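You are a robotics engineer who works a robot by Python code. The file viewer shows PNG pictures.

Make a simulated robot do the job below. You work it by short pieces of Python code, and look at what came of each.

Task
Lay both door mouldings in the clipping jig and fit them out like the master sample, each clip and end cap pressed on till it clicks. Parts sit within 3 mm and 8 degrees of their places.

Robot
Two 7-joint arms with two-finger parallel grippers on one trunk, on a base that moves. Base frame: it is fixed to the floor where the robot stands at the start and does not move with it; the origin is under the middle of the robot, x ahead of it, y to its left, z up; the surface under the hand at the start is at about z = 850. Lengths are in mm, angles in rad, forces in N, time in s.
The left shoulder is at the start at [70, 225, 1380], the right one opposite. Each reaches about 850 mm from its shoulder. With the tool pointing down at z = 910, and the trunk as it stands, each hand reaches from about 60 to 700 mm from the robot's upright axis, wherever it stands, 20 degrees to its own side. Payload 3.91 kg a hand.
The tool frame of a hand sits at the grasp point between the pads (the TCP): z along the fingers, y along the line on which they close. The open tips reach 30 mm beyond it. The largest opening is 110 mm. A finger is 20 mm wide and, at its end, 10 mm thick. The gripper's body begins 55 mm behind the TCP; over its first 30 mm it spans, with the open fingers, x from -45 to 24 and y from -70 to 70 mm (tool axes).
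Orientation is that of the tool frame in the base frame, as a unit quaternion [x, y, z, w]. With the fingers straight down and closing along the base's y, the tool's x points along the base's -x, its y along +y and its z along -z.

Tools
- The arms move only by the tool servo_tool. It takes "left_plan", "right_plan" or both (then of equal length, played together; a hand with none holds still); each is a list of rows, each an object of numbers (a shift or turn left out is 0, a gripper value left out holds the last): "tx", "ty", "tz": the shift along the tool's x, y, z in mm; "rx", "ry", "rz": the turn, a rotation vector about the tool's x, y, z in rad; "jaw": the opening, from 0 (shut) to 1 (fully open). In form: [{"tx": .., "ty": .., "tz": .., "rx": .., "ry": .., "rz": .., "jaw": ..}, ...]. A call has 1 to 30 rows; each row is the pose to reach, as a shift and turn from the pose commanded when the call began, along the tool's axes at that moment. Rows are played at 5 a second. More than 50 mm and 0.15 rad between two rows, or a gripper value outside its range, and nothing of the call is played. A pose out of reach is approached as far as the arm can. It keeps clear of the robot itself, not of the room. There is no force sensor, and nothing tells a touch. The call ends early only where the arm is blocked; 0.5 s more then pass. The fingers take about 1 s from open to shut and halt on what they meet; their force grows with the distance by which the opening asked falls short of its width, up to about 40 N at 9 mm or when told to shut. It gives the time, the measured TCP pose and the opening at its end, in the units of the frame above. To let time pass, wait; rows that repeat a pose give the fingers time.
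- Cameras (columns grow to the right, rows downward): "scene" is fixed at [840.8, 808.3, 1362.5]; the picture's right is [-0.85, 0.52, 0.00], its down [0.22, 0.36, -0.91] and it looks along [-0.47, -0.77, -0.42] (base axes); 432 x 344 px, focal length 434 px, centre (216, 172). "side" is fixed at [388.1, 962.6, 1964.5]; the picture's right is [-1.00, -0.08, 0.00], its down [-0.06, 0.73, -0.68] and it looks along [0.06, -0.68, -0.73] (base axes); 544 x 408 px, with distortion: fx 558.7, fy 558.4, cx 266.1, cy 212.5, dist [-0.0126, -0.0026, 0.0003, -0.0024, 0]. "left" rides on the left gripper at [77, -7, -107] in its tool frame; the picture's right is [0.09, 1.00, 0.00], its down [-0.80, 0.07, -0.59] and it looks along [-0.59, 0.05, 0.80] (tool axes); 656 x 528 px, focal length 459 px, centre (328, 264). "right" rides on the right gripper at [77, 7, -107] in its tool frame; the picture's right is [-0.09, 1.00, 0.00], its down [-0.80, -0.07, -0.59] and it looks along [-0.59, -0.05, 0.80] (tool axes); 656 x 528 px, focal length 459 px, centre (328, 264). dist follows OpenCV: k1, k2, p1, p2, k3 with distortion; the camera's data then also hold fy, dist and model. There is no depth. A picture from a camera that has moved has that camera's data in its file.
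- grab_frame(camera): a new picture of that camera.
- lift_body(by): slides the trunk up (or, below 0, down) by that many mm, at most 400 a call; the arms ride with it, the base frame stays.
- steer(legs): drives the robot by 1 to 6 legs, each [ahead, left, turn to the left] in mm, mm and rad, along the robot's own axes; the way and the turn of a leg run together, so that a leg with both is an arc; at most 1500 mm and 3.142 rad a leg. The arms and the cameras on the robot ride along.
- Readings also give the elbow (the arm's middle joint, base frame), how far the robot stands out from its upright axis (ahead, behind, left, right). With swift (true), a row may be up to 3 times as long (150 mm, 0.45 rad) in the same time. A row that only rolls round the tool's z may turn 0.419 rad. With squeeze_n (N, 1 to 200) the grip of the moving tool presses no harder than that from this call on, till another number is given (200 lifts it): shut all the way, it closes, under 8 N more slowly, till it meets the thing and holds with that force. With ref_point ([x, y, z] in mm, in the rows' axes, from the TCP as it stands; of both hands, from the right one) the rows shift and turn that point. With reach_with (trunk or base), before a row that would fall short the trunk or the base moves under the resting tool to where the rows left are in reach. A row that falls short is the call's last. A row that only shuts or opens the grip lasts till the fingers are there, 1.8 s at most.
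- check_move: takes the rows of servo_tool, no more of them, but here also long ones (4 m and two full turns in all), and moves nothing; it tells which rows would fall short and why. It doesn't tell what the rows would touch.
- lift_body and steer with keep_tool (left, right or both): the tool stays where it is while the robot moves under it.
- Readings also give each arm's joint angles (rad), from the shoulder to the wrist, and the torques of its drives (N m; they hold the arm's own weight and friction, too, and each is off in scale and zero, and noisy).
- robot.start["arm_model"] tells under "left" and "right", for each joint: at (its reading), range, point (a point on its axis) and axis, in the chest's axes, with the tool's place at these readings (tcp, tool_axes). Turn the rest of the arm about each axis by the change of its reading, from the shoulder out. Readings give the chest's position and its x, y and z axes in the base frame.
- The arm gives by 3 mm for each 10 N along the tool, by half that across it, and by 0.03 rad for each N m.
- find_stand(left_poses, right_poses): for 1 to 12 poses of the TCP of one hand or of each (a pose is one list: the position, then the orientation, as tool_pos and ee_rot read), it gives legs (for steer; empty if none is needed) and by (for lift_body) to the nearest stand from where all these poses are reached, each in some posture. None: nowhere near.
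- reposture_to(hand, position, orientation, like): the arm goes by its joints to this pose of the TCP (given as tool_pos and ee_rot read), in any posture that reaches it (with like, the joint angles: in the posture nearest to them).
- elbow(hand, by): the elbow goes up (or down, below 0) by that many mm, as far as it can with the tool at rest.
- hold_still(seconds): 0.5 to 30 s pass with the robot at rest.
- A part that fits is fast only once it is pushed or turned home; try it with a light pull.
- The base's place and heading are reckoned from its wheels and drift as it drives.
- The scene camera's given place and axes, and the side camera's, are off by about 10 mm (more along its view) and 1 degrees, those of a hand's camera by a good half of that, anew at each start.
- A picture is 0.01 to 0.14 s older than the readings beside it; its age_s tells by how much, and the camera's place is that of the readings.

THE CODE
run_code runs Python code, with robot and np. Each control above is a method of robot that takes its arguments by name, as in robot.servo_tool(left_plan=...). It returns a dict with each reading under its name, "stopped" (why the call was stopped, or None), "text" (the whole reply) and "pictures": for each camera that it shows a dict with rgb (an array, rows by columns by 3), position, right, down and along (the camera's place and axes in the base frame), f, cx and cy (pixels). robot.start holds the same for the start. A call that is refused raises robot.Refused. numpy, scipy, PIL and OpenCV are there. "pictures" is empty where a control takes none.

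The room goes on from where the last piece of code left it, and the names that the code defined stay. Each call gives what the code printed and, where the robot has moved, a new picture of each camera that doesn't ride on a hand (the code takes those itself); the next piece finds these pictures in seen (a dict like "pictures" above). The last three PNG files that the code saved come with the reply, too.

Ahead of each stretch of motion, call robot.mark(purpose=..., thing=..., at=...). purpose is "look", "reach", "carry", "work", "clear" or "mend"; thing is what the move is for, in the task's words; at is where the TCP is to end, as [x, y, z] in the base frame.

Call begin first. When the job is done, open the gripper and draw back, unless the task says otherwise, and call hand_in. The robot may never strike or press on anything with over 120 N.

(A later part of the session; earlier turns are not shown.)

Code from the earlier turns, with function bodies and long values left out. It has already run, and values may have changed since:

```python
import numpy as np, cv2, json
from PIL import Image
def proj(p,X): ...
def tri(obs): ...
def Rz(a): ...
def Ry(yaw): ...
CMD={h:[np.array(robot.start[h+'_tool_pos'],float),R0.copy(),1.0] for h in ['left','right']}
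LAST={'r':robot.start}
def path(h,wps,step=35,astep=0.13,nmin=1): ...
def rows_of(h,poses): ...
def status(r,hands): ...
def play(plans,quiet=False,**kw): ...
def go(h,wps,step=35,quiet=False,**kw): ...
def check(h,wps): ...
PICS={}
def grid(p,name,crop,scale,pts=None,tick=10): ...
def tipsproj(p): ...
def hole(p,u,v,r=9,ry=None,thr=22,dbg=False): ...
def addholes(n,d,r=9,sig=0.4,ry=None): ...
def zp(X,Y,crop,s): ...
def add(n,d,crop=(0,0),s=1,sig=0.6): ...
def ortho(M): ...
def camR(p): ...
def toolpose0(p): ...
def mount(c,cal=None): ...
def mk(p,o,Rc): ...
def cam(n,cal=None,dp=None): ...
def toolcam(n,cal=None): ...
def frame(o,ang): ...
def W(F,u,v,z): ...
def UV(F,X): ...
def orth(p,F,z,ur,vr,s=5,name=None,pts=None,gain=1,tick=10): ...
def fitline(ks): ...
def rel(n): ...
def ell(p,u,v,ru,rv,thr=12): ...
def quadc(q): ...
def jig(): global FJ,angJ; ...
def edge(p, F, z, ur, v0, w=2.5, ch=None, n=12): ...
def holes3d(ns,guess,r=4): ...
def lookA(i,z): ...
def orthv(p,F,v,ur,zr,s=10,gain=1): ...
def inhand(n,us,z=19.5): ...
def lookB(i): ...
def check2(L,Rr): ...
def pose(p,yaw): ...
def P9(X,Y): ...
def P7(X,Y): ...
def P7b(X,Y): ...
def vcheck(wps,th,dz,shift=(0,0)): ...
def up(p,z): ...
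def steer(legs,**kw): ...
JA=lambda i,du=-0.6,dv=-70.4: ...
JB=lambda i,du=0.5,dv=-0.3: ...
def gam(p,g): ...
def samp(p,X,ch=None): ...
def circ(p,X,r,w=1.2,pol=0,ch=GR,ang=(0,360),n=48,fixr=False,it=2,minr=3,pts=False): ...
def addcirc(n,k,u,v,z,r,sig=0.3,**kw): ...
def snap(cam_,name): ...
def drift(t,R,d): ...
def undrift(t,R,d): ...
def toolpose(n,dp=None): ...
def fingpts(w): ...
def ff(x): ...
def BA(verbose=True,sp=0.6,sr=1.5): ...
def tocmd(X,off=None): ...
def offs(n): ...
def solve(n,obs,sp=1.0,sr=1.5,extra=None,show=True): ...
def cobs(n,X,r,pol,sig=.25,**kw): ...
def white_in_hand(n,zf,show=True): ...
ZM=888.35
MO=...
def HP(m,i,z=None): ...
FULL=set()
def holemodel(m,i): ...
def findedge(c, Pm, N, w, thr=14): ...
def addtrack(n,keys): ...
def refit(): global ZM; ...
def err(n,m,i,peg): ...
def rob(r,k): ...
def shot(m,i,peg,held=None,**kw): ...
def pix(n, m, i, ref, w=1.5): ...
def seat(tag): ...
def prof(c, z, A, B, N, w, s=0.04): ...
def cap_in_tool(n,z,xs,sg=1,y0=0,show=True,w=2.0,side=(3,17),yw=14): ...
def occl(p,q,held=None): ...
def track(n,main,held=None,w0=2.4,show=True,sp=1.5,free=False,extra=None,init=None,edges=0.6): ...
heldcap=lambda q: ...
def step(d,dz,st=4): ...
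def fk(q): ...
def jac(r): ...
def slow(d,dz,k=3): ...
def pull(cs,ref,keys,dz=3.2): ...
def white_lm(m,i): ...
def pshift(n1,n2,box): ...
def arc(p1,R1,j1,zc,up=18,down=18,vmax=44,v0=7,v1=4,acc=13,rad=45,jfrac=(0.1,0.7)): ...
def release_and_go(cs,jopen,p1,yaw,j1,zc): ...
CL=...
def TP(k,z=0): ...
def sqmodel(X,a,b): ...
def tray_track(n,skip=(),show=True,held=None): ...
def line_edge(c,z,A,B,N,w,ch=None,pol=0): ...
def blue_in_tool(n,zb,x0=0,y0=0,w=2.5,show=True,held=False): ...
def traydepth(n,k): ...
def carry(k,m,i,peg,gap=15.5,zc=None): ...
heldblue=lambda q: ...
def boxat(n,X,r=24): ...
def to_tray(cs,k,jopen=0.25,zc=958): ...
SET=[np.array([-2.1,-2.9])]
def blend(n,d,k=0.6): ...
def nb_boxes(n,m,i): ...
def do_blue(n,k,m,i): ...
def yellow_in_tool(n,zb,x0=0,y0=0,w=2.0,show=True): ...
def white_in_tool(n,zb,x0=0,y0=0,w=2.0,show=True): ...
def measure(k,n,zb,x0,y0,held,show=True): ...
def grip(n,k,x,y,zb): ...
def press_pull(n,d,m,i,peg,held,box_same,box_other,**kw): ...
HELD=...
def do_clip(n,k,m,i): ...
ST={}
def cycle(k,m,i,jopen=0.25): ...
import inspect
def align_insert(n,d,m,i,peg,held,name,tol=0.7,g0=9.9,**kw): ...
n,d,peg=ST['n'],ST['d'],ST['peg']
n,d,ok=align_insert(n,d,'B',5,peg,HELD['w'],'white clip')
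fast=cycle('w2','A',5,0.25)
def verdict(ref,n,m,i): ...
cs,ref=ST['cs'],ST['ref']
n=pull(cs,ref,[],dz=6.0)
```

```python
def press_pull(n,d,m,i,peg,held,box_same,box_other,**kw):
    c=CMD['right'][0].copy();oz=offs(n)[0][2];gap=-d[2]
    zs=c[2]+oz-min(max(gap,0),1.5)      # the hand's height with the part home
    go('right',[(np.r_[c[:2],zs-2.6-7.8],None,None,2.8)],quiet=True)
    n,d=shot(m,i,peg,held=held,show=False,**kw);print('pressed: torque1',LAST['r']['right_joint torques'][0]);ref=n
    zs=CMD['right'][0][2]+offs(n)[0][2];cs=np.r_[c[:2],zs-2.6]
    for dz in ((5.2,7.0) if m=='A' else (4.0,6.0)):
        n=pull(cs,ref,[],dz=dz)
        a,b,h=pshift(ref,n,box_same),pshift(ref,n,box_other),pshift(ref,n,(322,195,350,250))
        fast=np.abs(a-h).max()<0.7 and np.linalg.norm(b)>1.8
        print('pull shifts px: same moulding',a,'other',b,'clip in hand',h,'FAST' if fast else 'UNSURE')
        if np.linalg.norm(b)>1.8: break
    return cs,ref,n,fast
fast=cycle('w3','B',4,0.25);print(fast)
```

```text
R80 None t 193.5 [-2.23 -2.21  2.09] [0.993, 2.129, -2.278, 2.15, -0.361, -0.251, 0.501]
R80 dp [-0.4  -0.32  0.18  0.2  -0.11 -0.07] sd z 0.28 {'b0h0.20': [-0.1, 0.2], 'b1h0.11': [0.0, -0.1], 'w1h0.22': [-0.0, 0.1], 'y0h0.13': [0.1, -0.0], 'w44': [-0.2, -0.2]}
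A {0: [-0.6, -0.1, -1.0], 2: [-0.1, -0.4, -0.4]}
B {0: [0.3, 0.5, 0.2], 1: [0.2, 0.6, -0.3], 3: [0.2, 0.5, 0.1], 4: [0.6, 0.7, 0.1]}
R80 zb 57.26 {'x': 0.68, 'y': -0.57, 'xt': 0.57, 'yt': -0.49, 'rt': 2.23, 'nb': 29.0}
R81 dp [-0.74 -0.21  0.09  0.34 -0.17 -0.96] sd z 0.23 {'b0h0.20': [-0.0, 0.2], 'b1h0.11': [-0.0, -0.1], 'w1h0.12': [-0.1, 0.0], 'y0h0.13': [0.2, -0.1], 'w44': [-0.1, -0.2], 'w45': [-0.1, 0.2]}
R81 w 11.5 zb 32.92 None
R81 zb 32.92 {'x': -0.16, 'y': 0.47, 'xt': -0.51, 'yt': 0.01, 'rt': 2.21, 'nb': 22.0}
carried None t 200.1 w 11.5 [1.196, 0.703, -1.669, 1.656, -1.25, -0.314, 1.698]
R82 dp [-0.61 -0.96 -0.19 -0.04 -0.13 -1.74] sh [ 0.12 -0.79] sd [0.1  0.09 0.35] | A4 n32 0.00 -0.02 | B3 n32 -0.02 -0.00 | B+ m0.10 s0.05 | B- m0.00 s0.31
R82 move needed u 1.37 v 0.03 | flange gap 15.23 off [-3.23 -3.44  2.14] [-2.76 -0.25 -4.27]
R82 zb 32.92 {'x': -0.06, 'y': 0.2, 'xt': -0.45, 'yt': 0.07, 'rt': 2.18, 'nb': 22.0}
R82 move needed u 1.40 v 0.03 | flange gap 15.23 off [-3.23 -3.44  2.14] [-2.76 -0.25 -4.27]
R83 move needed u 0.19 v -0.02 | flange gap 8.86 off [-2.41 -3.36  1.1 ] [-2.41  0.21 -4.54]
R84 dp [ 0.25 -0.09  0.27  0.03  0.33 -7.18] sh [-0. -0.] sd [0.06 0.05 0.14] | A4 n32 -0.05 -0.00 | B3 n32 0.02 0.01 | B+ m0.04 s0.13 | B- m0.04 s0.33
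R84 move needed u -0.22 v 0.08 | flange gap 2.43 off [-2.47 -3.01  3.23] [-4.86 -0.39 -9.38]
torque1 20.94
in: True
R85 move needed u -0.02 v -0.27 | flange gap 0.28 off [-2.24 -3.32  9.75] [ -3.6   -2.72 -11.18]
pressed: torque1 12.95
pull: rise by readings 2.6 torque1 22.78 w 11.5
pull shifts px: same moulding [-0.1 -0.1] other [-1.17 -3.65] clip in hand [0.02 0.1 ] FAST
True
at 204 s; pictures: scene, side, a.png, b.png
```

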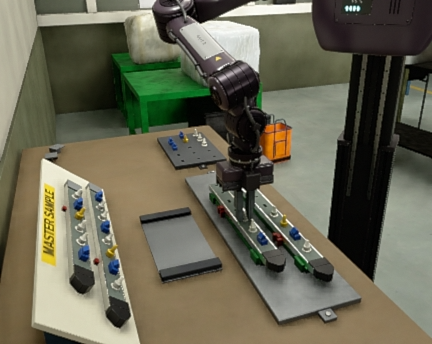

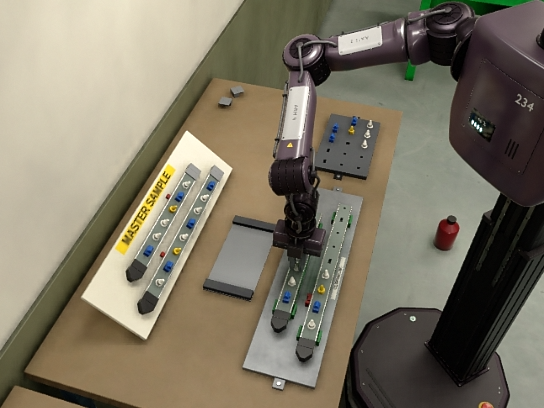

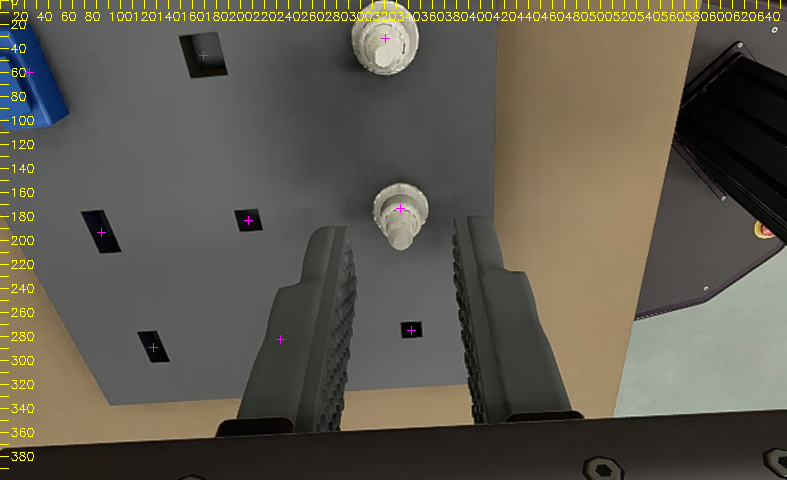

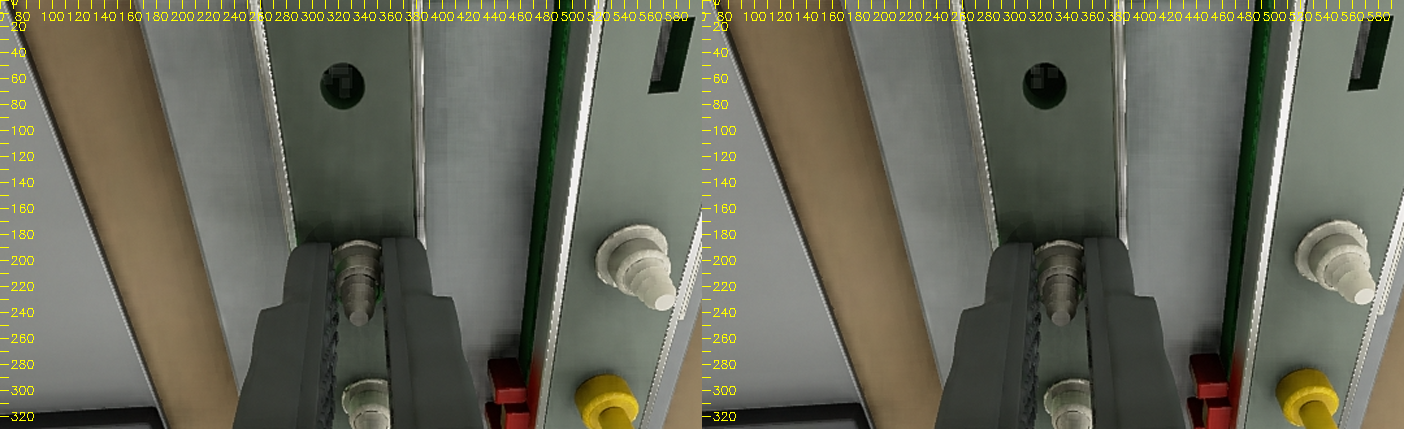

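```python
print({k:np.round(TP(k),1) for k in CL})
fast=cycle('b2','A',4,0.25);print(fast)
```

```text
{'b0': array([ 310.4, -270.1,  864.3]), 'b1': array([ 300. , -319. ,  864.3]), 'b2': array([ 289.6, -367.9,  864.3]), 'b3': array([ 279.2, -416.8,  864.3]), 'w0': array([ 261.5, -259.7,  864.3]), 'w1': array([ 251.1, -308.6,  864.3]), 'y0': array([ 240.7, -357.5,  864.3]), 'y1': array([ 230.3, -406.4,  864.3]), 'b4': array([ 219.9, -455.3,  864.3]), 'w2': array([ 212.5, -249.3,  864.3]), 'w3': array([ 202.1, -298.2,  864.3]), 'w4': array([ 191.8, -347.1,  864.3]), 'w5': array([ 181.4, -396. ,  864.3]), 'w6': array([ 171. , -444.9,  864.3])}
R87 None t 210.4 [-3.03 -1.51  1.26] [0.979, 2.016, -2.112, 1.84, -0.471, 0.0, 0.529]
R87 dp [ 0.01  0.04 -0.18  0.09  0.01 -0.75] sd z 0.38 {'y0h0.10': [0.1, -0.2], 'w3h0.21': [0.0, 0.1], 'w42': [-0.3, -0.0], 'w43': [-0.2, 0.1]}
A {0: [-0.5, 0.7, -0.9], 2: [-0.2, 0.4, -0.5]}
B {0: [0.8, 1.4, -0.5], 1: [1.5, 1.3, 0.1], 3: [1.2, 1.2, 0.0]}
R87 zb 54.49 {'x': 0.77, 'y': -1.28, 'width': 14.1, 'yaw': -5.14, 'yaw2': -13.71, 'xridge': 0.89}
R88 dp [ 0.47 -0.65  0.41  0.27  0.28 -0.88] sd z 0.36 {'w1h0.20': [-0.1, -0.0], 'y0h0.11': [-0.0, -0.2], 'w3h0.22': [0.1, 0.3]}
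R88 w 12.4 zb 31.97 None
R88 zb 31.97 {'x': 0.16, 'y': 0.08, 'width': 13.82, 'yaw': -0.0, 'yaw2': 65.12, 'xridge': 0.25}
carried None t 216.8 w 12.4 [1.157, 0.764, -1.724, 1.93, -1.246, -0.431, 1.899]
R89 dp [-1.24  0.62 -1.22 -0.23  0.48 -2.16] sh [1.07 0.6 ] sd [0.07 0.03 0.19] | A3 n32 -0.02 0.02 | A+ m0.05 s0.08 | A- m-0.15 s0.13 | B2 n32 0.03 0.01 | B3 n32 0.00 -0.01
R89 move needed u 0.42 v 1.49 | flange gap 15.83 off [-4.41 -2.36  2.73] [ 2.04  1.29 -5.12]
R89 zb 31.97 {'x': 0.15, 'y': 0.08, 'width': 13.66, 'yaw': -5.52, 'yaw2': 21.57, 'xridge': 0.21}
R89 move needed u 0.42 v 1.49 | flange gap 15.83 off [-4.41 -2.36  2.73] [ 2.04  1.29 -5.12]
R90 move needed u -0.36 v 0.54 | flange gap 9.41 off [-3.47 -2.35  2.24] [ 1.68  0.96 -4.78]
R91 dp [-1.11  0.39  0.14 -0.03 -0.08 -2.52] sh [-0. -0.] sd [0.04 0.05 0.13] | A3 n32 -0.00 0.02 | A+ m0.05 s0.08 | A- m-0.16 s0.05 | B2 n32 -0.01 -0.00 | B3 n32 -0.03 0.01
R91 move needed u -0.05 v -0.28 | flange gap 1.56 off [-3.09 -2.44  3.5 ] [ 1.36  1.04 -7.3 ]
torque1 17.58
in: True
R92 move needed u 0.13 v 0.00 | flange gap 0.09 off [-3.44 -2.63 10.44] [ 3.43  0.18 -5.27]
pressed: torque1 10.78
pull: rise by readings 4.0 torque1 20.17 w 12.4
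pull shifts px: same moulding [-0.48  0.12] other [ 7.15 -2.45] clip in hand [-0.01  0.02] FAST
True
at 221 s; pictures: scene, side, a.png, b.png
```

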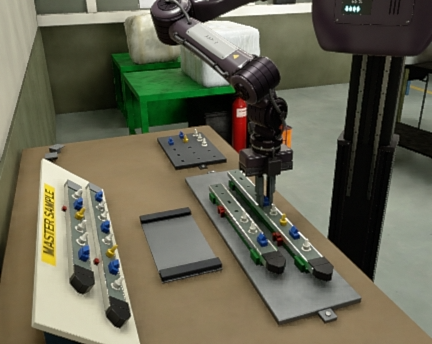

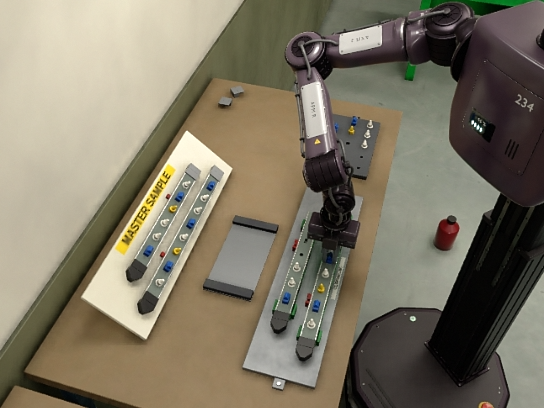

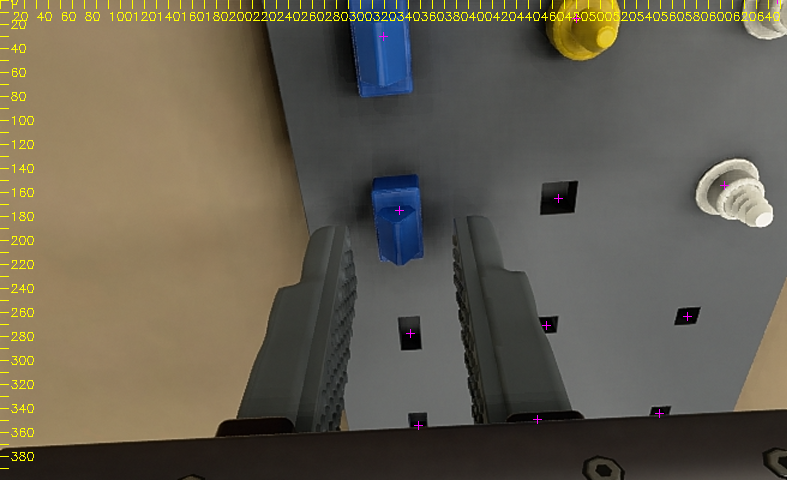

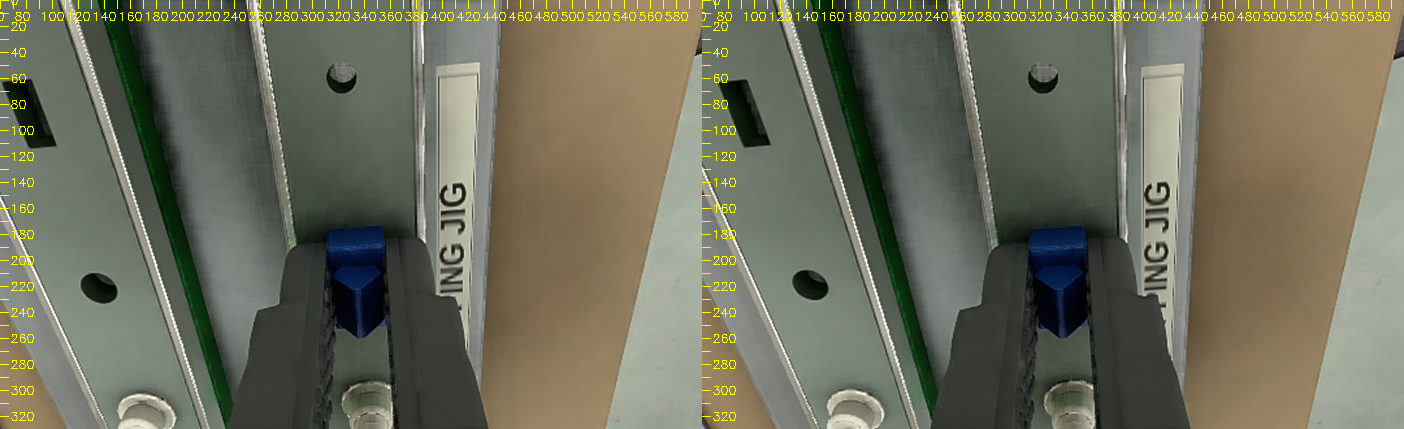

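```python
fast=cycle('y1','B',3,0.25);print(fast)
```

```text
R94 None t 226.7 [-4.06 -4.    3.52] [0.941, 2.126, -2.241, 1.847, -0.33, 0.052, 0.41]
R94 dp [ 1.56  0.58  0.21  0.14 -0.04  0.26] sd z 0.48 {'w50': [0.1, 0.2], 'w51': [0.0, 0.4], 'w62': [-0.2, -0.3]}
A {0: [1.0, 2.4, 3.1], 2: [-0.6, 1.3, -0.7], 3: [-0.2, 1.5, 0.0]}
B {0: [-0.2, 0.8, -0.5], 1: [0.4, 0.8, 0.1], 3: [0.1, 0.6, 0.1]}
R94 zb 57.53 {'x': -0.83, 'y': -0.19, 'xt': -0.09, 'yt': -0.19, 'nb': 28.0}
R95 dp [0.65 0.24 0.44 0.32 0.02 0.52] sd z 0.36 {'w40': [0.2, 0.4], 'w51': [0.1, -0.2], 'w52': [-0.1, 0.5], 'w63': [-0.2, -0.3]}
R95 w 14.5 zb 31.02 None
R95 zb 31.02 {'x': 0.38, 'y': 0.16, 'xt': 1.12, 'yt': 0.31, 'nb': 27.0}
carried None t 233.6 w 14.5 [1.18, 0.841, -1.686, 1.784, -1.215, -0.337, 1.679]
R96 dp [-1.43 -0.99  0.77 -0.02  0.13 -0.78] sh [-0.24  0.32] sd [0.08 0.08 0.2 ] | A3 n32 -0.00 0.01 | B2 n32 -0.03 0.01 | B3 n10 -0.00 0.01 | B+ m-0.04 s0.06 | B- m-0.04 s0.34
R96 move needed u 1.00 v 0.32 | flange gap 16.81 off [-3.34 -3.09  3.71] [-0.48  2.67 -5.33]
R96 zb 31.02 {'x': 0.74, 'y': 0.52, 'xt': 1.11, 'yt': 0.27, 'nb': 18.0}
R96 move needed u 1.08 v 0.32 | flange gap 16.81 off [-3.34 -3.09  3.71] [-0.48  2.67 -5.33]
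R97 move needed u -0.99 v 0.30 | flange gap 9.98 off [-3.   -1.87  3.79] [-1.57  2.62 -3.64]
R98 move needed u 1.07 v -0.36 | flange gap 9.46 off [-2.85 -3.35  3.35] [-0.    2.98 -4.4 ]
R99 move needed u 0.80 v -0.74 | flange gap 9.63 off [-2.32 -3.95  3.52] [-0.04  3.26 -4.96]
R100 move needed u -0.73 v 0.50 | flange gap 8.91 off [-2.84 -2.86  2.8 ] [ 0.41  2.33 -5.88]
R101 move needed u -0.75 v 0.48 | flange gap 8.99 off [-3.04 -2.26  2.88] [ 0.09  2.66 -4.85]
not aligned
in: False
False
at 237 s; pictures: scene, side, a.png
```

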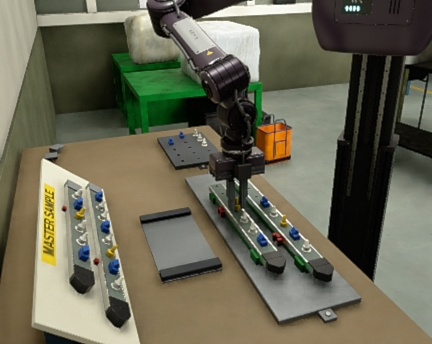

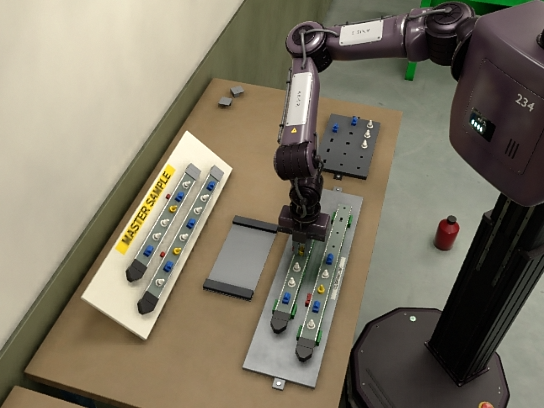

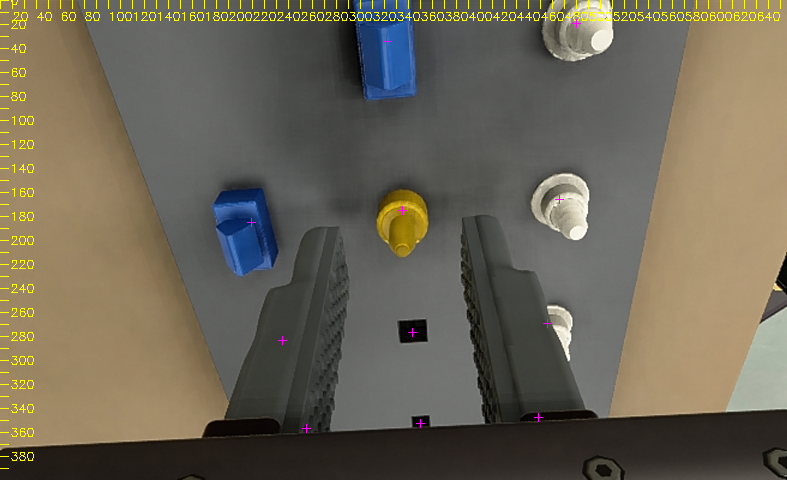

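```python
n=ST['n'];print(n,ST['d'],ST['peg'])
track(n,'B',HELD['y'])
print(measure('y1',n,ST['peg'][2],ST['peg'][0],0,True))
grid(PICS[n],'a.png',(60,0,656,330),2.0,proj(cam(n),np.array([HP('B',3),HP('B',2),HP('A',3)])))
```

```text
R101 [ 0.31 -0.84 -8.99] [np.float64(0.8373983818474021), 0.08, np.float64(31.01889833774688)]
R101 dp [-0.61 -0.16  0.35 -0.04  0.04  0.09] sh [0. 0.] sd [0.06 0.07 0.15] | A3 n32 0.00 0.00 | B2 n32 -0.02 0.02 | B+ m-0.02 s0.07 | B- m-0.11 s0.31
R101 zb 31.02 {'x': 0.51, 'y': 0.08, 'xt': 1.13, 'yt': 0.22, 'nb': 26.0}
(np.float64(0.8194714817476901), np.float64(0.14812327885766463))
at 237 s; pictures: a.png
```

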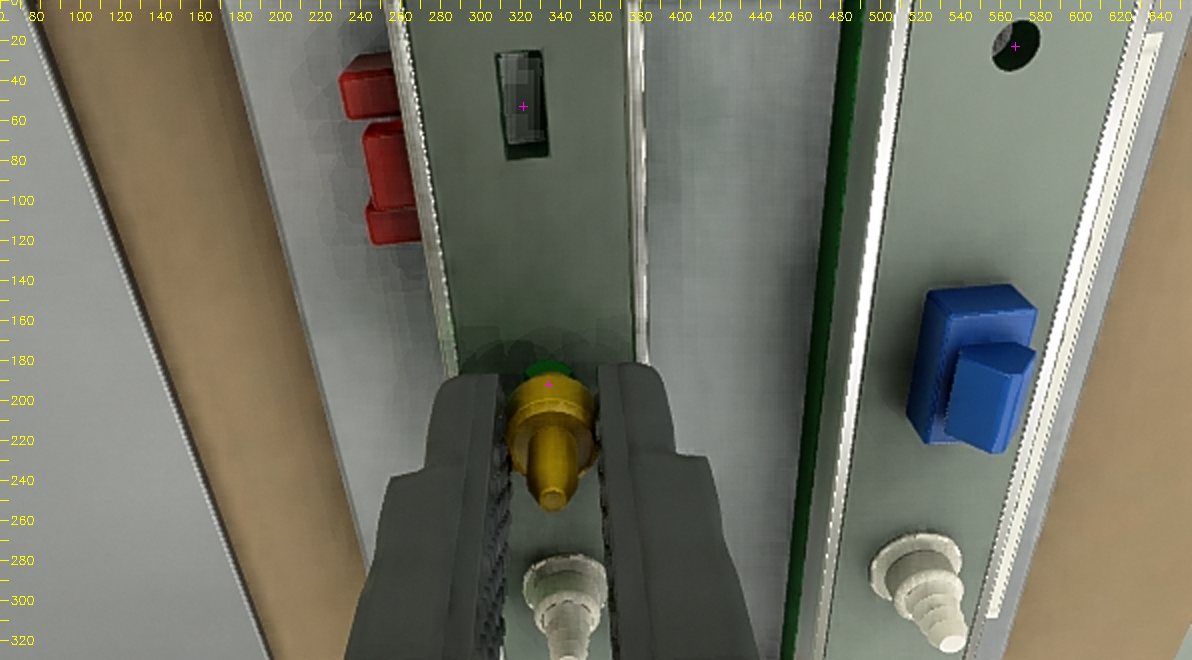

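```python
def align_insert(n,d,m,i,peg,held,name,tol=0.7,g0=9.9,gain=0.7,**kw):
    for k in range(5):
        e=np.hypot(d[0],d[1]);gap=-d[2]
        if gap<g0+1.3 and e<tol+(0.15 if k==1 else 0.35 if k>1 else 0): break
        if k==4:
            print('not aligned');return n,d,False
        dz=-max(gap-g0,0)
        slow(blend(n,d) if k==0 else d*0.6,dz,4 if dz<-3 else 2)
        n,d=shot(m,i,peg,held=held,show=False,**kw)
    SET[0]=0.6*SET[0]+0.4*offs(n)[0][:2]
    robot.mark(purpose='work',thing=name,at=(toolpose(n)[0]+d).tolist())
    c=CMD['right'][0]+np.array([d[0],d[1],0])*gain
    go('right',[(c+[0,0,-1.2],None,None),(c+[0,0,d[2]+0.3],None,None,2.9)],quiet=True)
    n,d=shot(m,i,peg,held=held,**kw);print('torque1',LAST['r']['right_joint torques'][0])
    return n,d,-d[2]<2.6
n,d,peg=ST['n'],ST['d'],ST['peg']
n,d,ok=align_insert(n,d,'B',3,peg,HELD['y'],'yellow clip',tol=1.0,gain=0.6);print(ok);ST.update(n=n,d=d)
if ok:
    cs,ref,n,fast=press_pull(n,d,'B',3,peg,HELD['y'],*nb_boxes(n,'B',3));FULL.add(('B',3));ST.update(cs=cs,ref=ref,n=n)
    Image.fromarray(np.hstack([grid(PICS[x],None,(60,0,600,330),1.3) for x in(ref,n)])).save('b.png')
```

```text
R102 dp [ 0.2   0.19  0.34 -0.01 -0.07 -0.43] sh [ 0. -0.] sd [0.04 0.06 0.14] | A3 n32 -0.00 -0.01 | B2 n32 -0.04 -0.00 | B+ m0.05 s0.09 | B- m0.30 s0.29
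R102 move needed u -0.05 v -0.01 | flange gap 0.74 off [-2.84 -2.52  3.31] [-0.87  4.73 -5.26]
torque1 19.33
True
R103 move needed u -0.02 v 0.13 | flange gap 0.52 off [-3.03 -2.56 10.92] [ 0.52  3.22 -4.21]
pressed: torque1 10.31
pull: rise by readings 2.1 torque1 22.64 w 14.5
pull shifts px: same moulding [-0.14 -0.11] other [-2.33 -3.75] clip in hand [0.01 0.04] FAST
at 240 s; pictures: scene, side, b.png
```

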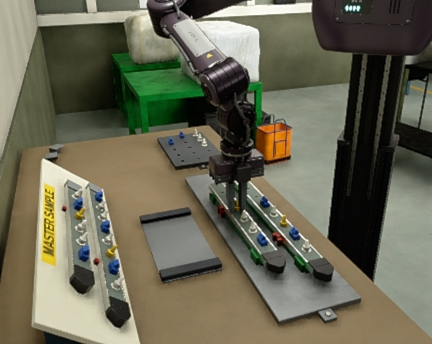

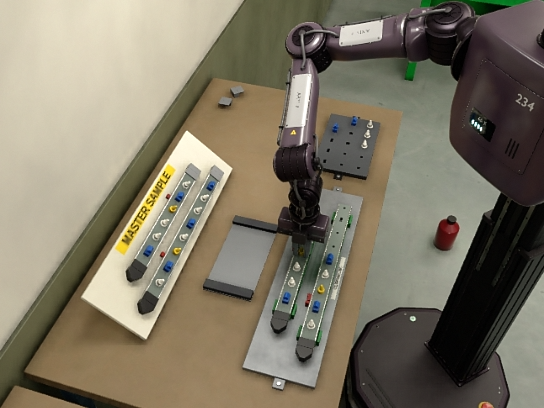

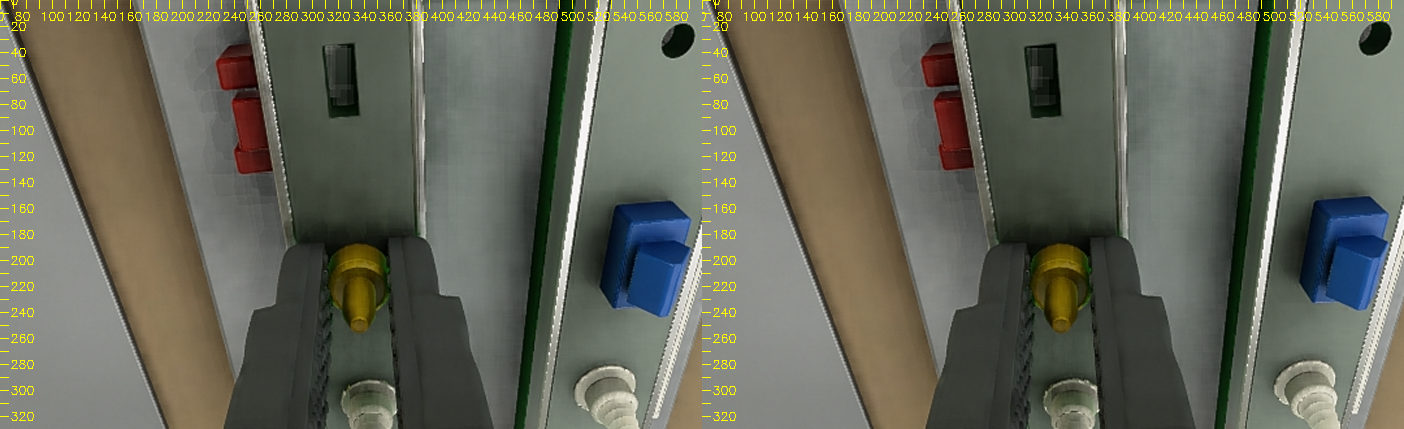

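```python
fast=cycle('w4','A',3,0.27);print(fast)
```

```text
R105 None t 245.9 [-1.8  -2.12  1.87] [0.932, 2.152, -2.302, 2.051, -0.274, -0.131, 0.428]
R105 dp [-0.2   0.06  0.07  0.04 -0.03 -1.01] sd z 0.28 {'b1h0.20': [-0.2, -0.0], 'b2h0.11': [0.0, -0.1], 'y0h0.12': [0.1, 0.1], 'y1h0.23': [-0.1, 0.1], 'w54': [0.1, -0.2]}
A {0: [1.5, 2.1, 3.4], 2: [-0.3, 1.0, -0.6], 3: [0.0, 1.2, -0.0]}
B {0: [-0.4, 0.8, -0.7], 1: [0.5, 0.8, 0.1]}
R105 zb 56.94 {'x': 1.03, 'y': -0.12, 'xt': 0.99, 'yt': -0.11, 'rt': 2.21, 'nb': 27.0}
R106 dp [-0.02  0.12 -0.19  0.08  0.07  0.29] sd z 0.23 {'b1h0.20': [-0.1, 0.1], 'b2h0.11': [0.1, -0.1], 'y0h0.12': [0.1, -0.1], 'y1h0.13': [-0.1, 0.0], 'w54': [0.0, -0.1], 'w55': [-0.1, 0.2]}
R106 w 11.4 zb 33.06 None
R106 zb 33.06 {'x': -0.02, 'y': 0.22, 'xt': -0.43, 'yt': 0.07, 'rt': 2.15, 'nb': 20.0}
carried None t 252.2 w 11.4 [1.18, 0.908, -1.803, 2.058, -1.182, -0.461, 1.869]
R107 dp [-1.04  0.34 -0.79  0.22 -0.11 -3.21] sh [-0.12 -0.47] sd [0.07 0.06 0.15] | A2 n32 -0.03 0.01 | A3 n10 0.01 0.03 | A+ m0.02 s0.09 | A- m-0.19 s0.04 | B1 n32 0.00 0.02 | B2 n32 -0.00 0.00
R107 move needed u -1.37 v 1.40 | flange gap 15.72 off [-3.91 -0.65  2.62] [ 2.62  2.13 -8.07]
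R107 zb 33.06 {'x': -0.78, 'y': -1.12, 'xt': -0.36, 'yt': 0.1, 'rt': 2.19, 'nb': 10.0}
R107 move needed u -1.54 v 1.40 | flange gap 15.72 off [-3.91 -0.65  2.62] [ 2.62  2.13 -8.07]
R108 move needed u 0.41 v -0.49 | flange gap 10.50 off [-2.89 -2.32  3.22] [ 2.62  1.4  -7.59]
R109 dp [-1.39  0.1  -0.73 -0.05  0.66 -5.72] sh [ 0.01 -0.  ] sd [0.05 0.05 0.13] | A2 n32 -0.06 -0.00 | A+ m0.06 s0.13 | A- m-0.16 s0.06 | B1 n32 0.07 -0.04 | B2 n32 -0.00 0.04
R109 move needed u -0.10 v -0.02 | flange gap 0.29 off [-2.94 -2.12  3.21] [  3.94   2.21 -10.44]
torque1 14.9
in: True
R110 move needed u -0.17 v -0.37 | flange gap -0.32 off [-2.6  -2.04 10.09] [  1.21   1.61 -14.65]
pressed: torque1 8.73
pull: rise by readings 3.2 torque1 15.34 w 11.4
pull shifts px: same moulding [0.67 0.19] other [-1.   -5.58] clip in hand [-0.05  0.  ] UNSURE
False
at 256 s; pictures: scene, side, a.png, b.png
```

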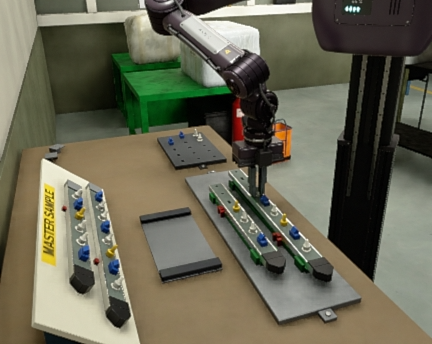

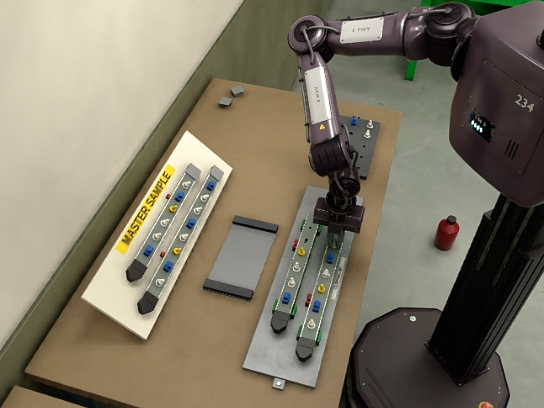

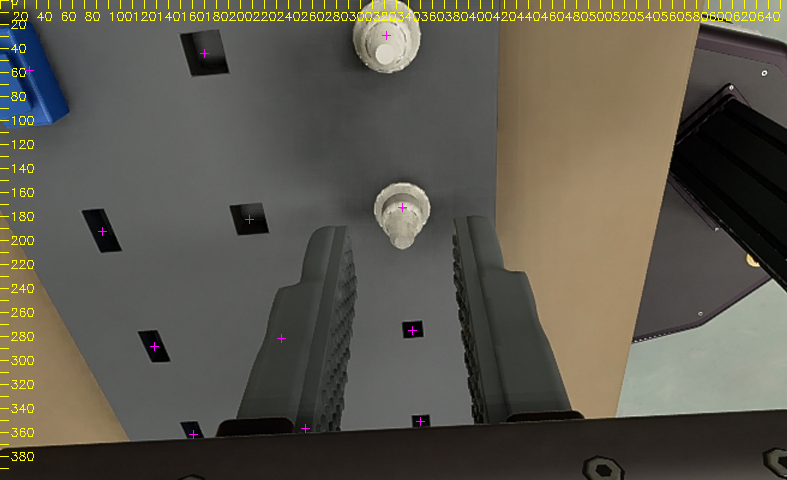

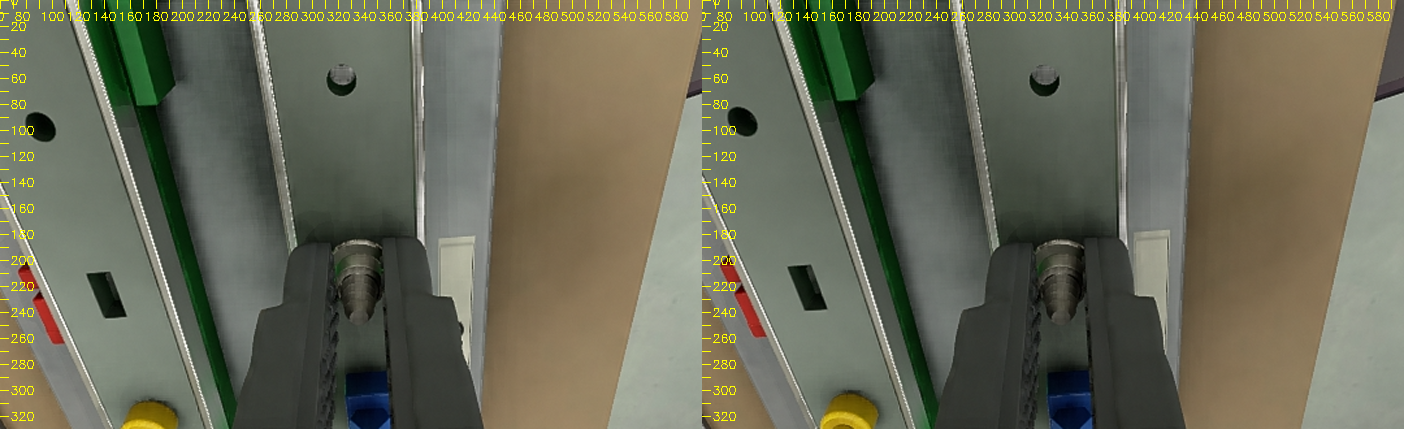

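```python
def press_pull(n,d,m,i,peg,held,box_same,box_other,**kw):
    c=CMD['right'][0].copy();oz=offs(n)[0][2];gap=-d[2]
    zs=c[2]+oz-min(max(gap,0),1.5)      # the hand's height with the part home
    go('right',[(np.r_[c[:2],zs-2.6-7.8],None,None,2.8)],quiet=True)
    n,d=shot(m,i,peg,held=held,show=False,**kw);print('pressed: torque1',LAST['r']['right_joint torques'][0]);ref=n
    zs=CMD['right'][0][2]+offs(n)[0][2];cs=np.r_[c[:2],zs-2.6]
    for dz in ((4.8,6.8) if m=='A' else (4.0,6.0)):
        n=pull(cs,ref,[],dz=dz)
        a,b,h=pshift(ref,n,box_same),pshift(ref,n,box_other),pshift(ref,n,(322,195,350,250))
        fast=abs(a[1]-h[1])<0.7 and abs(a[0]-h[0])<1.2 and b[1]<-1.8
        print('pull shifts px: same moulding',a,'other',b,'clip in hand',h,'FAST' if fast else 'UNSURE')
        if b[1]<-1.8: break
    return cs,ref,n,fast
fast=cycle('b3','B',2,0.25);print(fast)
```

```text
R112 None t 262.3 [-2.2  -2.52  1.35] [1.066, 2.07, -2.196, 1.719, -0.485, 0.103, 0.408]
R112 dp [ 0.47 -0.5   0.45  0.26  0.16 -0.34] sd z 0.38 {'y1h0.10': [-0.1, -0.1], 'w4h0.21': [0.0, 0.3], 'w52': [0.2, -0.2], 'w53': [0.1, 0.0]}
A {2: [-0.6, 0.9, -0.4]}
B {0: [-0.1, 1.3, -0.5], 1: [0.6, 1.2, 0.1]}
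R112 zb 55.20 {'x': -0.16, 'y': 0.34, 'width': 14.11, 'yaw': -12.26, 'yaw2': -11.54, 'xridge': -0.04}
R113 dp [ 0.07  0.06 -0.32 -0.13 -0.3  -0.72] sd z 0.36 {'y0h0.20': [0.1, 0.2], 'y1h0.11': [0.2, -0.1], 'w4h0.22': [-0.3, -0.2]}
R113 w 12.9 zb 32.96 None
R113 zb 32.96 {'x': -1.23, 'y': -0.02, 'width': 13.86, 'yaw': -9.98, 'yaw2': 68.98, 'xridge': -1.3}
carried None t 269.2 w 12.9 [1.197, 0.981, -1.761, 1.897, -1.15, -0.346, 1.642]
R114 dp [-0.53  0.64 -0.13 -0.03  0.56 -2.45] sh [-1.19 -0.27] sd [0.12 0.12 0.5 ] | A2 n24 -0.05 -0.01 | B1 n32 0.01 -0.02 | B+ m0.02 s0.14 | B- m0.01 s0.33
R114 move needed u -1.24 v -0.24 | flange gap 14.38 off [-2.15 -1.    1.28] [-1.2   7.58 -5.52]
R114 zb 32.96 {'x': -1.29, 'y': -0.1, 'width': 13.53, 'yaw': -5.79, 'yaw2': 95.6, 'xridge': -1.39}
R114 move needed u -1.28 v -0.25 | flange gap 14.38 off [-2.15 -1.    1.28] [-1.2   7.58 -5.52]
R115 move needed u 0.85 v 0.35 | flange gap 11.56 off [-3.09 -2.61  2.94] [-2.09  7.49 -5.26]
R116 move needed u 0.60 v 0.42 | flange gap 10.07 off [-3.39 -2.85  3.1 ] [-0.93  8.26 -5.69]
R117 dp [-1.92  0.48  0.18  0.1   0.15 -1.73] sh [0. 0.] sd [0.06 0.06 0.15] | A2 n32 0.00 0.00 | B1 n32 0.02 -0.00 | B+ m-0.01 s0.06 | B- m-0.04 s0.35
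R117 move needed u -0.60 v 0.43 | flange gap 0.89 off [-3.62 -2.    3.69] [-1.82  5.32 -5.18]
torque1 15.78
in: True
R118 move needed u -0.09 v 0.08 | flange gap 0.72 off [-3.34 -2.7  11.12] [ 2.08  6.82 -6.71]
pressed: torque1 8.75
pull: rise by readings 3.9 torque1 19.37 w 12.9
pull shifts px: same moulding [-0.17  0.37] other [-2.43 -1.06] clip in hand [-0.08 -0.04] UNSURE
pull: rise by readings 5.8 torque1 19.71 w 12.9
pull shifts px: same moulding [-0.17  0.47] other [-4.44 -4.37] clip in hand [-0.05  0.  ] FAST
True
at 274 s; pictures: scene, side, a.png, b.png
```

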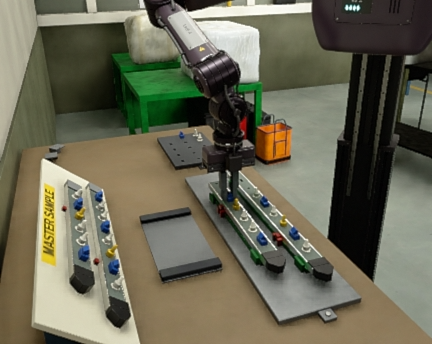

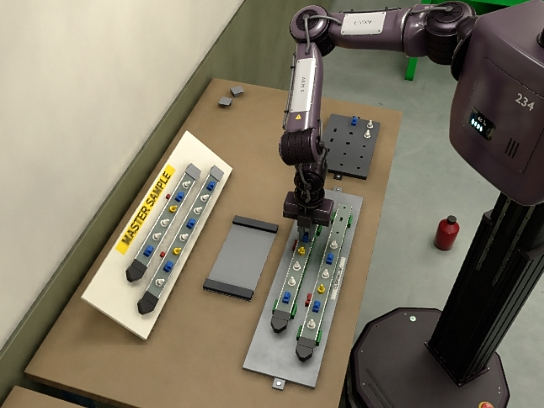

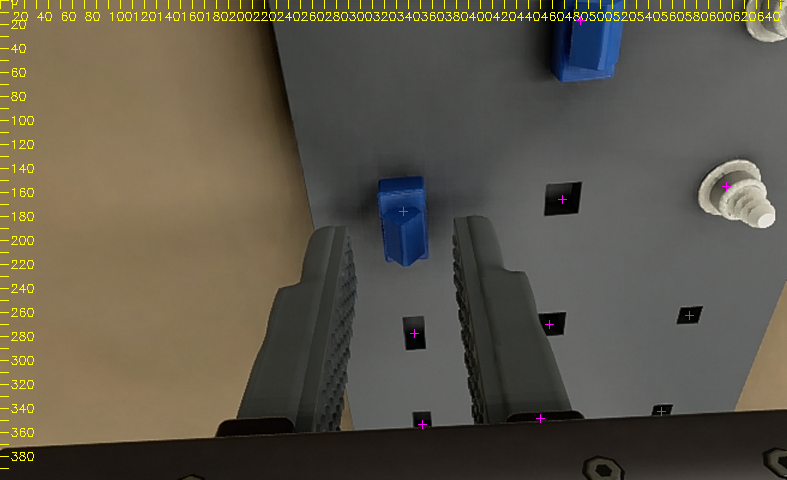

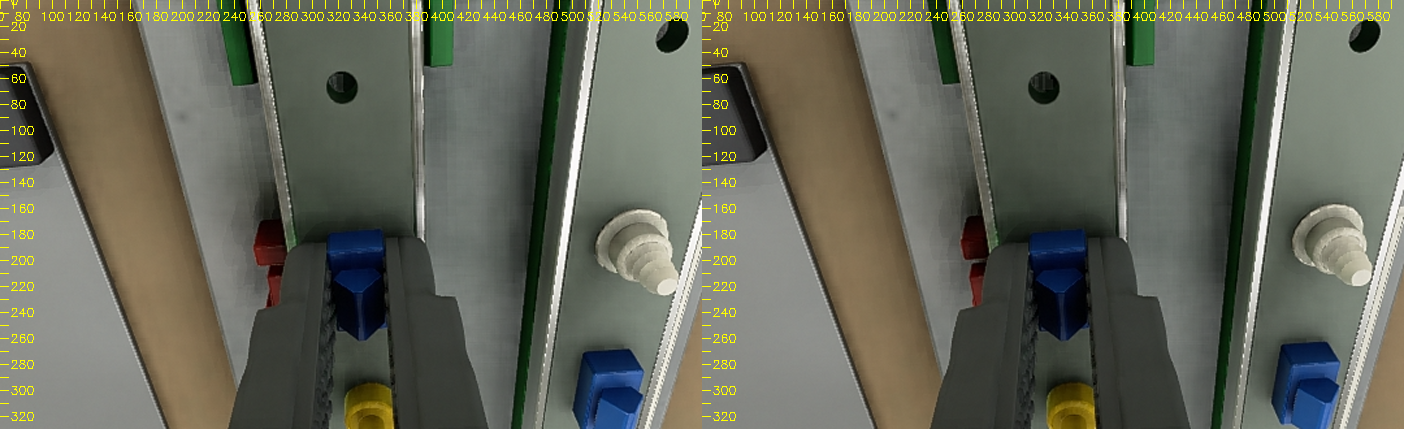

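```python
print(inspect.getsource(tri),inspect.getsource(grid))
print(MO['A']['U'],MO['B']['U'])
for nme in ['R101','R118']:
    pass
Image.fromarray(np.hstack([grid(PICS['R103'],None,(200,0,320,140),5),grid(PICS['R114'],None,(200,120,320,260),5)])).save('a.png')
Image.fromarray(np.hstack([grid(PICS['R110'],None,(100,0,240,120),4),grid(PICS['R114'],None,(200,0,440,120),4)])).save('b.png')
```

```text
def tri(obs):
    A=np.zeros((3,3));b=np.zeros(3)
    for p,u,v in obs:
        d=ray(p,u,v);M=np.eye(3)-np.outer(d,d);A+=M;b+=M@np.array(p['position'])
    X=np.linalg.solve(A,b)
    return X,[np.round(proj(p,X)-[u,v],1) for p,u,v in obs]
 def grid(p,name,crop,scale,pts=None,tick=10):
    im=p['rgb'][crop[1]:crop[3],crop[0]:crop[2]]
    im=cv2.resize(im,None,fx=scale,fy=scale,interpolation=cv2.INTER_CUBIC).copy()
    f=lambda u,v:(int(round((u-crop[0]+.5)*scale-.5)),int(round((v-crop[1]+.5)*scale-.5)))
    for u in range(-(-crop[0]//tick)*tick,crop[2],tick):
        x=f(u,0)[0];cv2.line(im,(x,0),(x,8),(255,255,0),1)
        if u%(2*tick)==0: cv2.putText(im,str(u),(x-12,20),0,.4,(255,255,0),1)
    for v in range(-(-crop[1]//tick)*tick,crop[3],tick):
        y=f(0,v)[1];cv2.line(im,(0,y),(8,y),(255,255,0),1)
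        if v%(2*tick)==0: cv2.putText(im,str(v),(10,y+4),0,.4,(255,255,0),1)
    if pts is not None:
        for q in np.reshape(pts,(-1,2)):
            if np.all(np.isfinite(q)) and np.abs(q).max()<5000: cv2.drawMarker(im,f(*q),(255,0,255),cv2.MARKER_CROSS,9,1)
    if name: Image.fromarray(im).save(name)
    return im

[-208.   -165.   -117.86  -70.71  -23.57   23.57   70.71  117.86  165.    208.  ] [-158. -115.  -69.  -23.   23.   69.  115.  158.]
at 274 s; pictures: a.png, b.png
```

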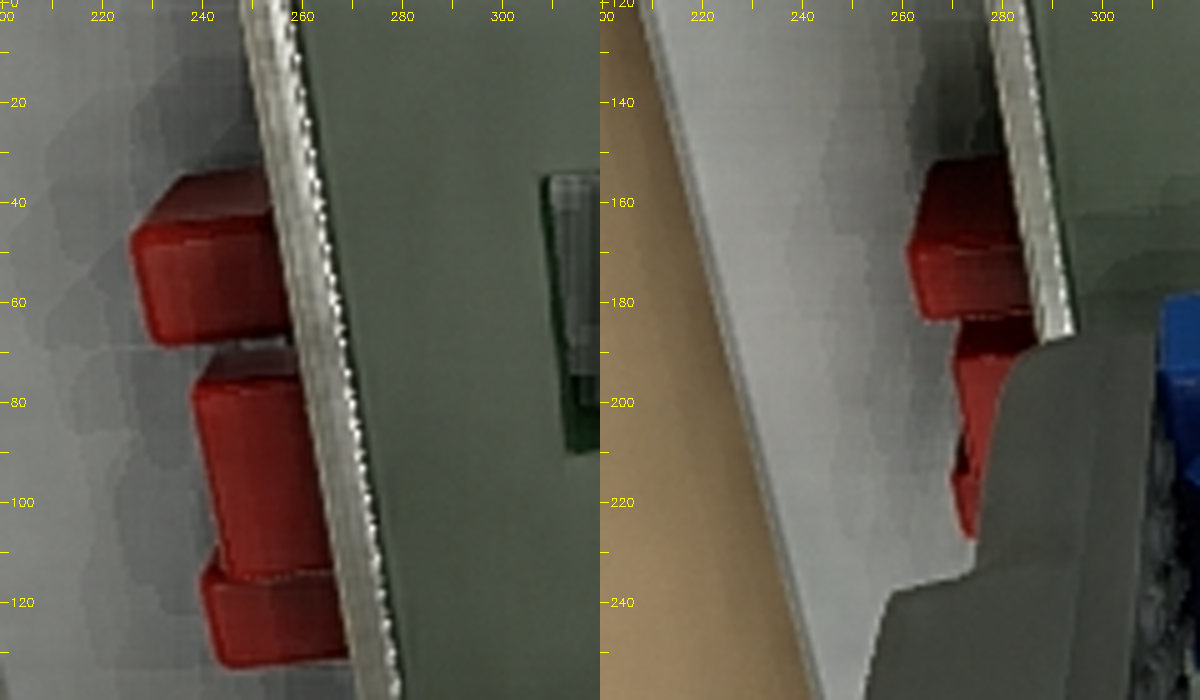

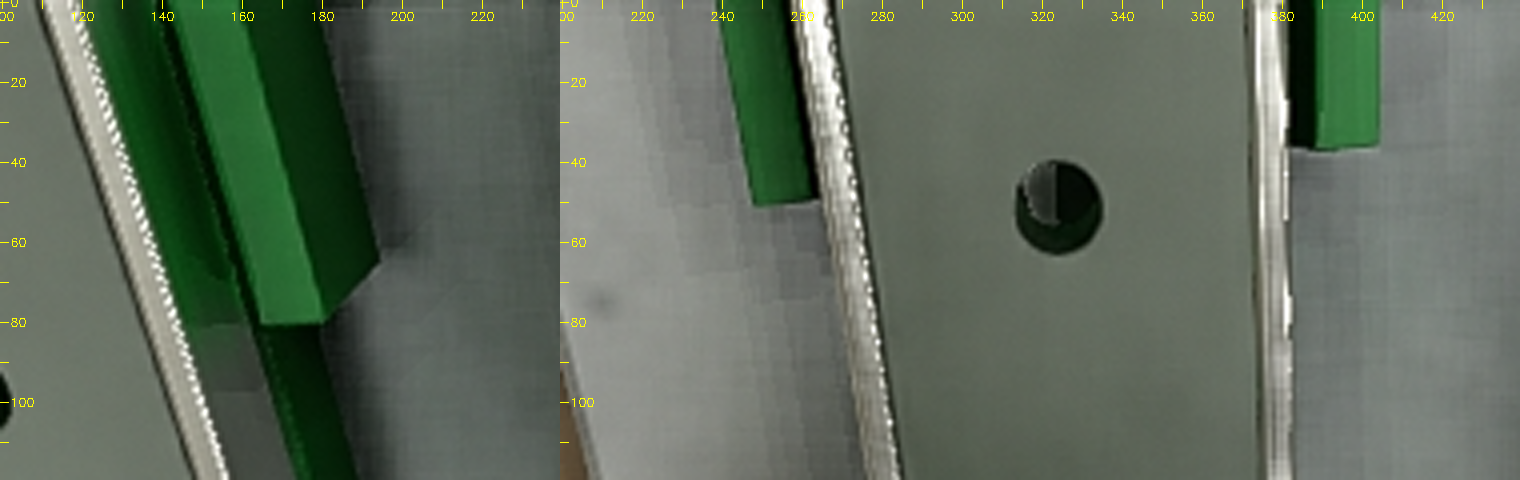

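```python
for obs in ([('R103',226,47),('R114',261,169)],[('R103',230,69),('R114',263.5,184)],[('R110',180.5,80.5),('R114',404.5,36)],[('R110',164.5,81),('R114',388.5,37)]):
    X,r=tri([(cam(n),u,v) for n,u,v in obs]);print(UV(MO['B']['F'],X)-[0,0,ZM],r)
```

```text
[-73.41  28.64  -9.8 ] [array([ 0.7, -0.2]), array([-0.6,  0.2])]
[-67.37  28.63  -9.1 ] [array([ 0.7, -0.2]), array([-0.5,  0.2])]
[-115.51  -25.79   -7.35] [array([-0.3, -1.1]), array([0.1, 1.1])]
[-115.69  -20.73   -7.66] [array([-0.3, -0.8]), array([0.1, 0.8])]
at 274 s; pictures: none, as the robot has not moved
```

```python
fast=cycle('w5','A',2,0.25);print(fast)
```

```text
R121 None t 280.0 [-2.59 -3.26  1.49] [1.033, 2.231, -2.375, 1.923, -0.312, -0.017, 0.302]
R121 dp [ 0.72  0.53  0.28  0.16 -0.16 -0.35] sd z 0.31 {'b2h0.20': [-0.1, 0.2], 'b3h0.11': [0.1, -0.2], 'y1h0.22': [-0.1, 0.0], 'w63': [0.1, 0.0]}
A {0: [1.1, 2.3, 3.0], 2: [0.8, 1.2, -0.3]}
B {0: [0.1, 0.8, 2.3], 1: [0.0, 0.8, 2.5]}
R121 zb 56.78 {'x': 0.59, 'y': 0.18, 'xt': 0.42, 'yt': 0.21, 'rt': 2.21, 'nb': 29.0}
R122 dp [-0.27 -0.33  0.51  0.27 -0.29 -1.26] sd z 0.24 {'b2h0.20': [-0.2, 0.2], 'b3h0.11': [0.1, -0.1], 'y1h0.12': [-0.1, 0.1], 'w63': [0.1, -0.3], 'w64': [0.1, 0.2]}
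R122 w 11.4 zb 32.75 None
R122 zb 32.75 {'x': 0.04, 'y': 0.18, 'xt': -0.3, 'yt': 0.59, 'rt': 2.17, 'nb': 22.0}
carried None t 286.6 w 11.4 [1.223, 1.059, -1.93, 2.161, -1.079, -0.499, 1.785]
R123 dp [-1.26  0.67 -0.64  0.09  0.43 -4.6 ] sh [ 0.07 -0.31] sd [0.08 0.07 0.24] | A1 n32 0.00 0.02 | A+ m0.20 s0.10 | A- m0.00 s0.05 | B0 n32 -0.02 0.07 | B1 n29 0.04 -0.08
R123 move needed u -0.46 v 0.64 | flange gap 13.71 off [-3.41 -1.62  0.61] [ 0.08  0.48 -3.04]
R123 zb 32.75 {'x': 0.19, 'y': 0.12, 'xt': -0.25, 'yt': 0.47, 'rt': 2.2, 'nb': 24.0}
R123 move needed u -0.41 v 0.64 | flange gap 13.71 off [-3.41 -1.62  0.61] [ 0.08  0.48 -3.04]
R124 move needed u 0.55 v 0.06 | flange gap 11.30 off [-3.37 -2.73  2.01] [-0.55  0.78 -4.06]
R125 move needed u 0.64 v 0.68 | flange gap 9.26 off [-4.16 -3.03  1.37] [ 0.43 -0.76 -4.07]
R126 dp [-1.62  0.06 -1.34  0.43  0.52 -5.33] sh [-0.  0.] sd [0.05 0.05 0.13] | A1 n31 -0.02 0.01 | A+ m0.25 s0.08 | A- m-0.06 s0.13 | B0 n32 -0.07 0.02 | B1 n29 0.06 -0.09
R126 move needed u -0.28 v 0.14 | flange gap 0.26 off [-3.98 -2.62  1.33] [ 1.26 -0.63 -4.42]
torque1 13.29
in: True
R127 move needed u -0.36 v 0.11 | flange gap -2.17 off [-4.05 -2.55  8.23] [ 1.21 -4.01 -3.24]
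pressed: torque1 6.09
pull: rise by readings 0.9 torque1 14.27 w 11.4
pull shifts px: same moulding [-0.11  0.1 ] other [0.46 0.03] clip in hand [-0.18  0.07] UNSURE
pull: rise by readings 2.7 torque1 15.44 w 11.4
pull shifts px: same moulding [-0.25  0.25] other [ 2.35 -6.26] clip in hand [-0.16  0.04] FAST
True
at 292 s; pictures: scene, side, a.png, b.png
```

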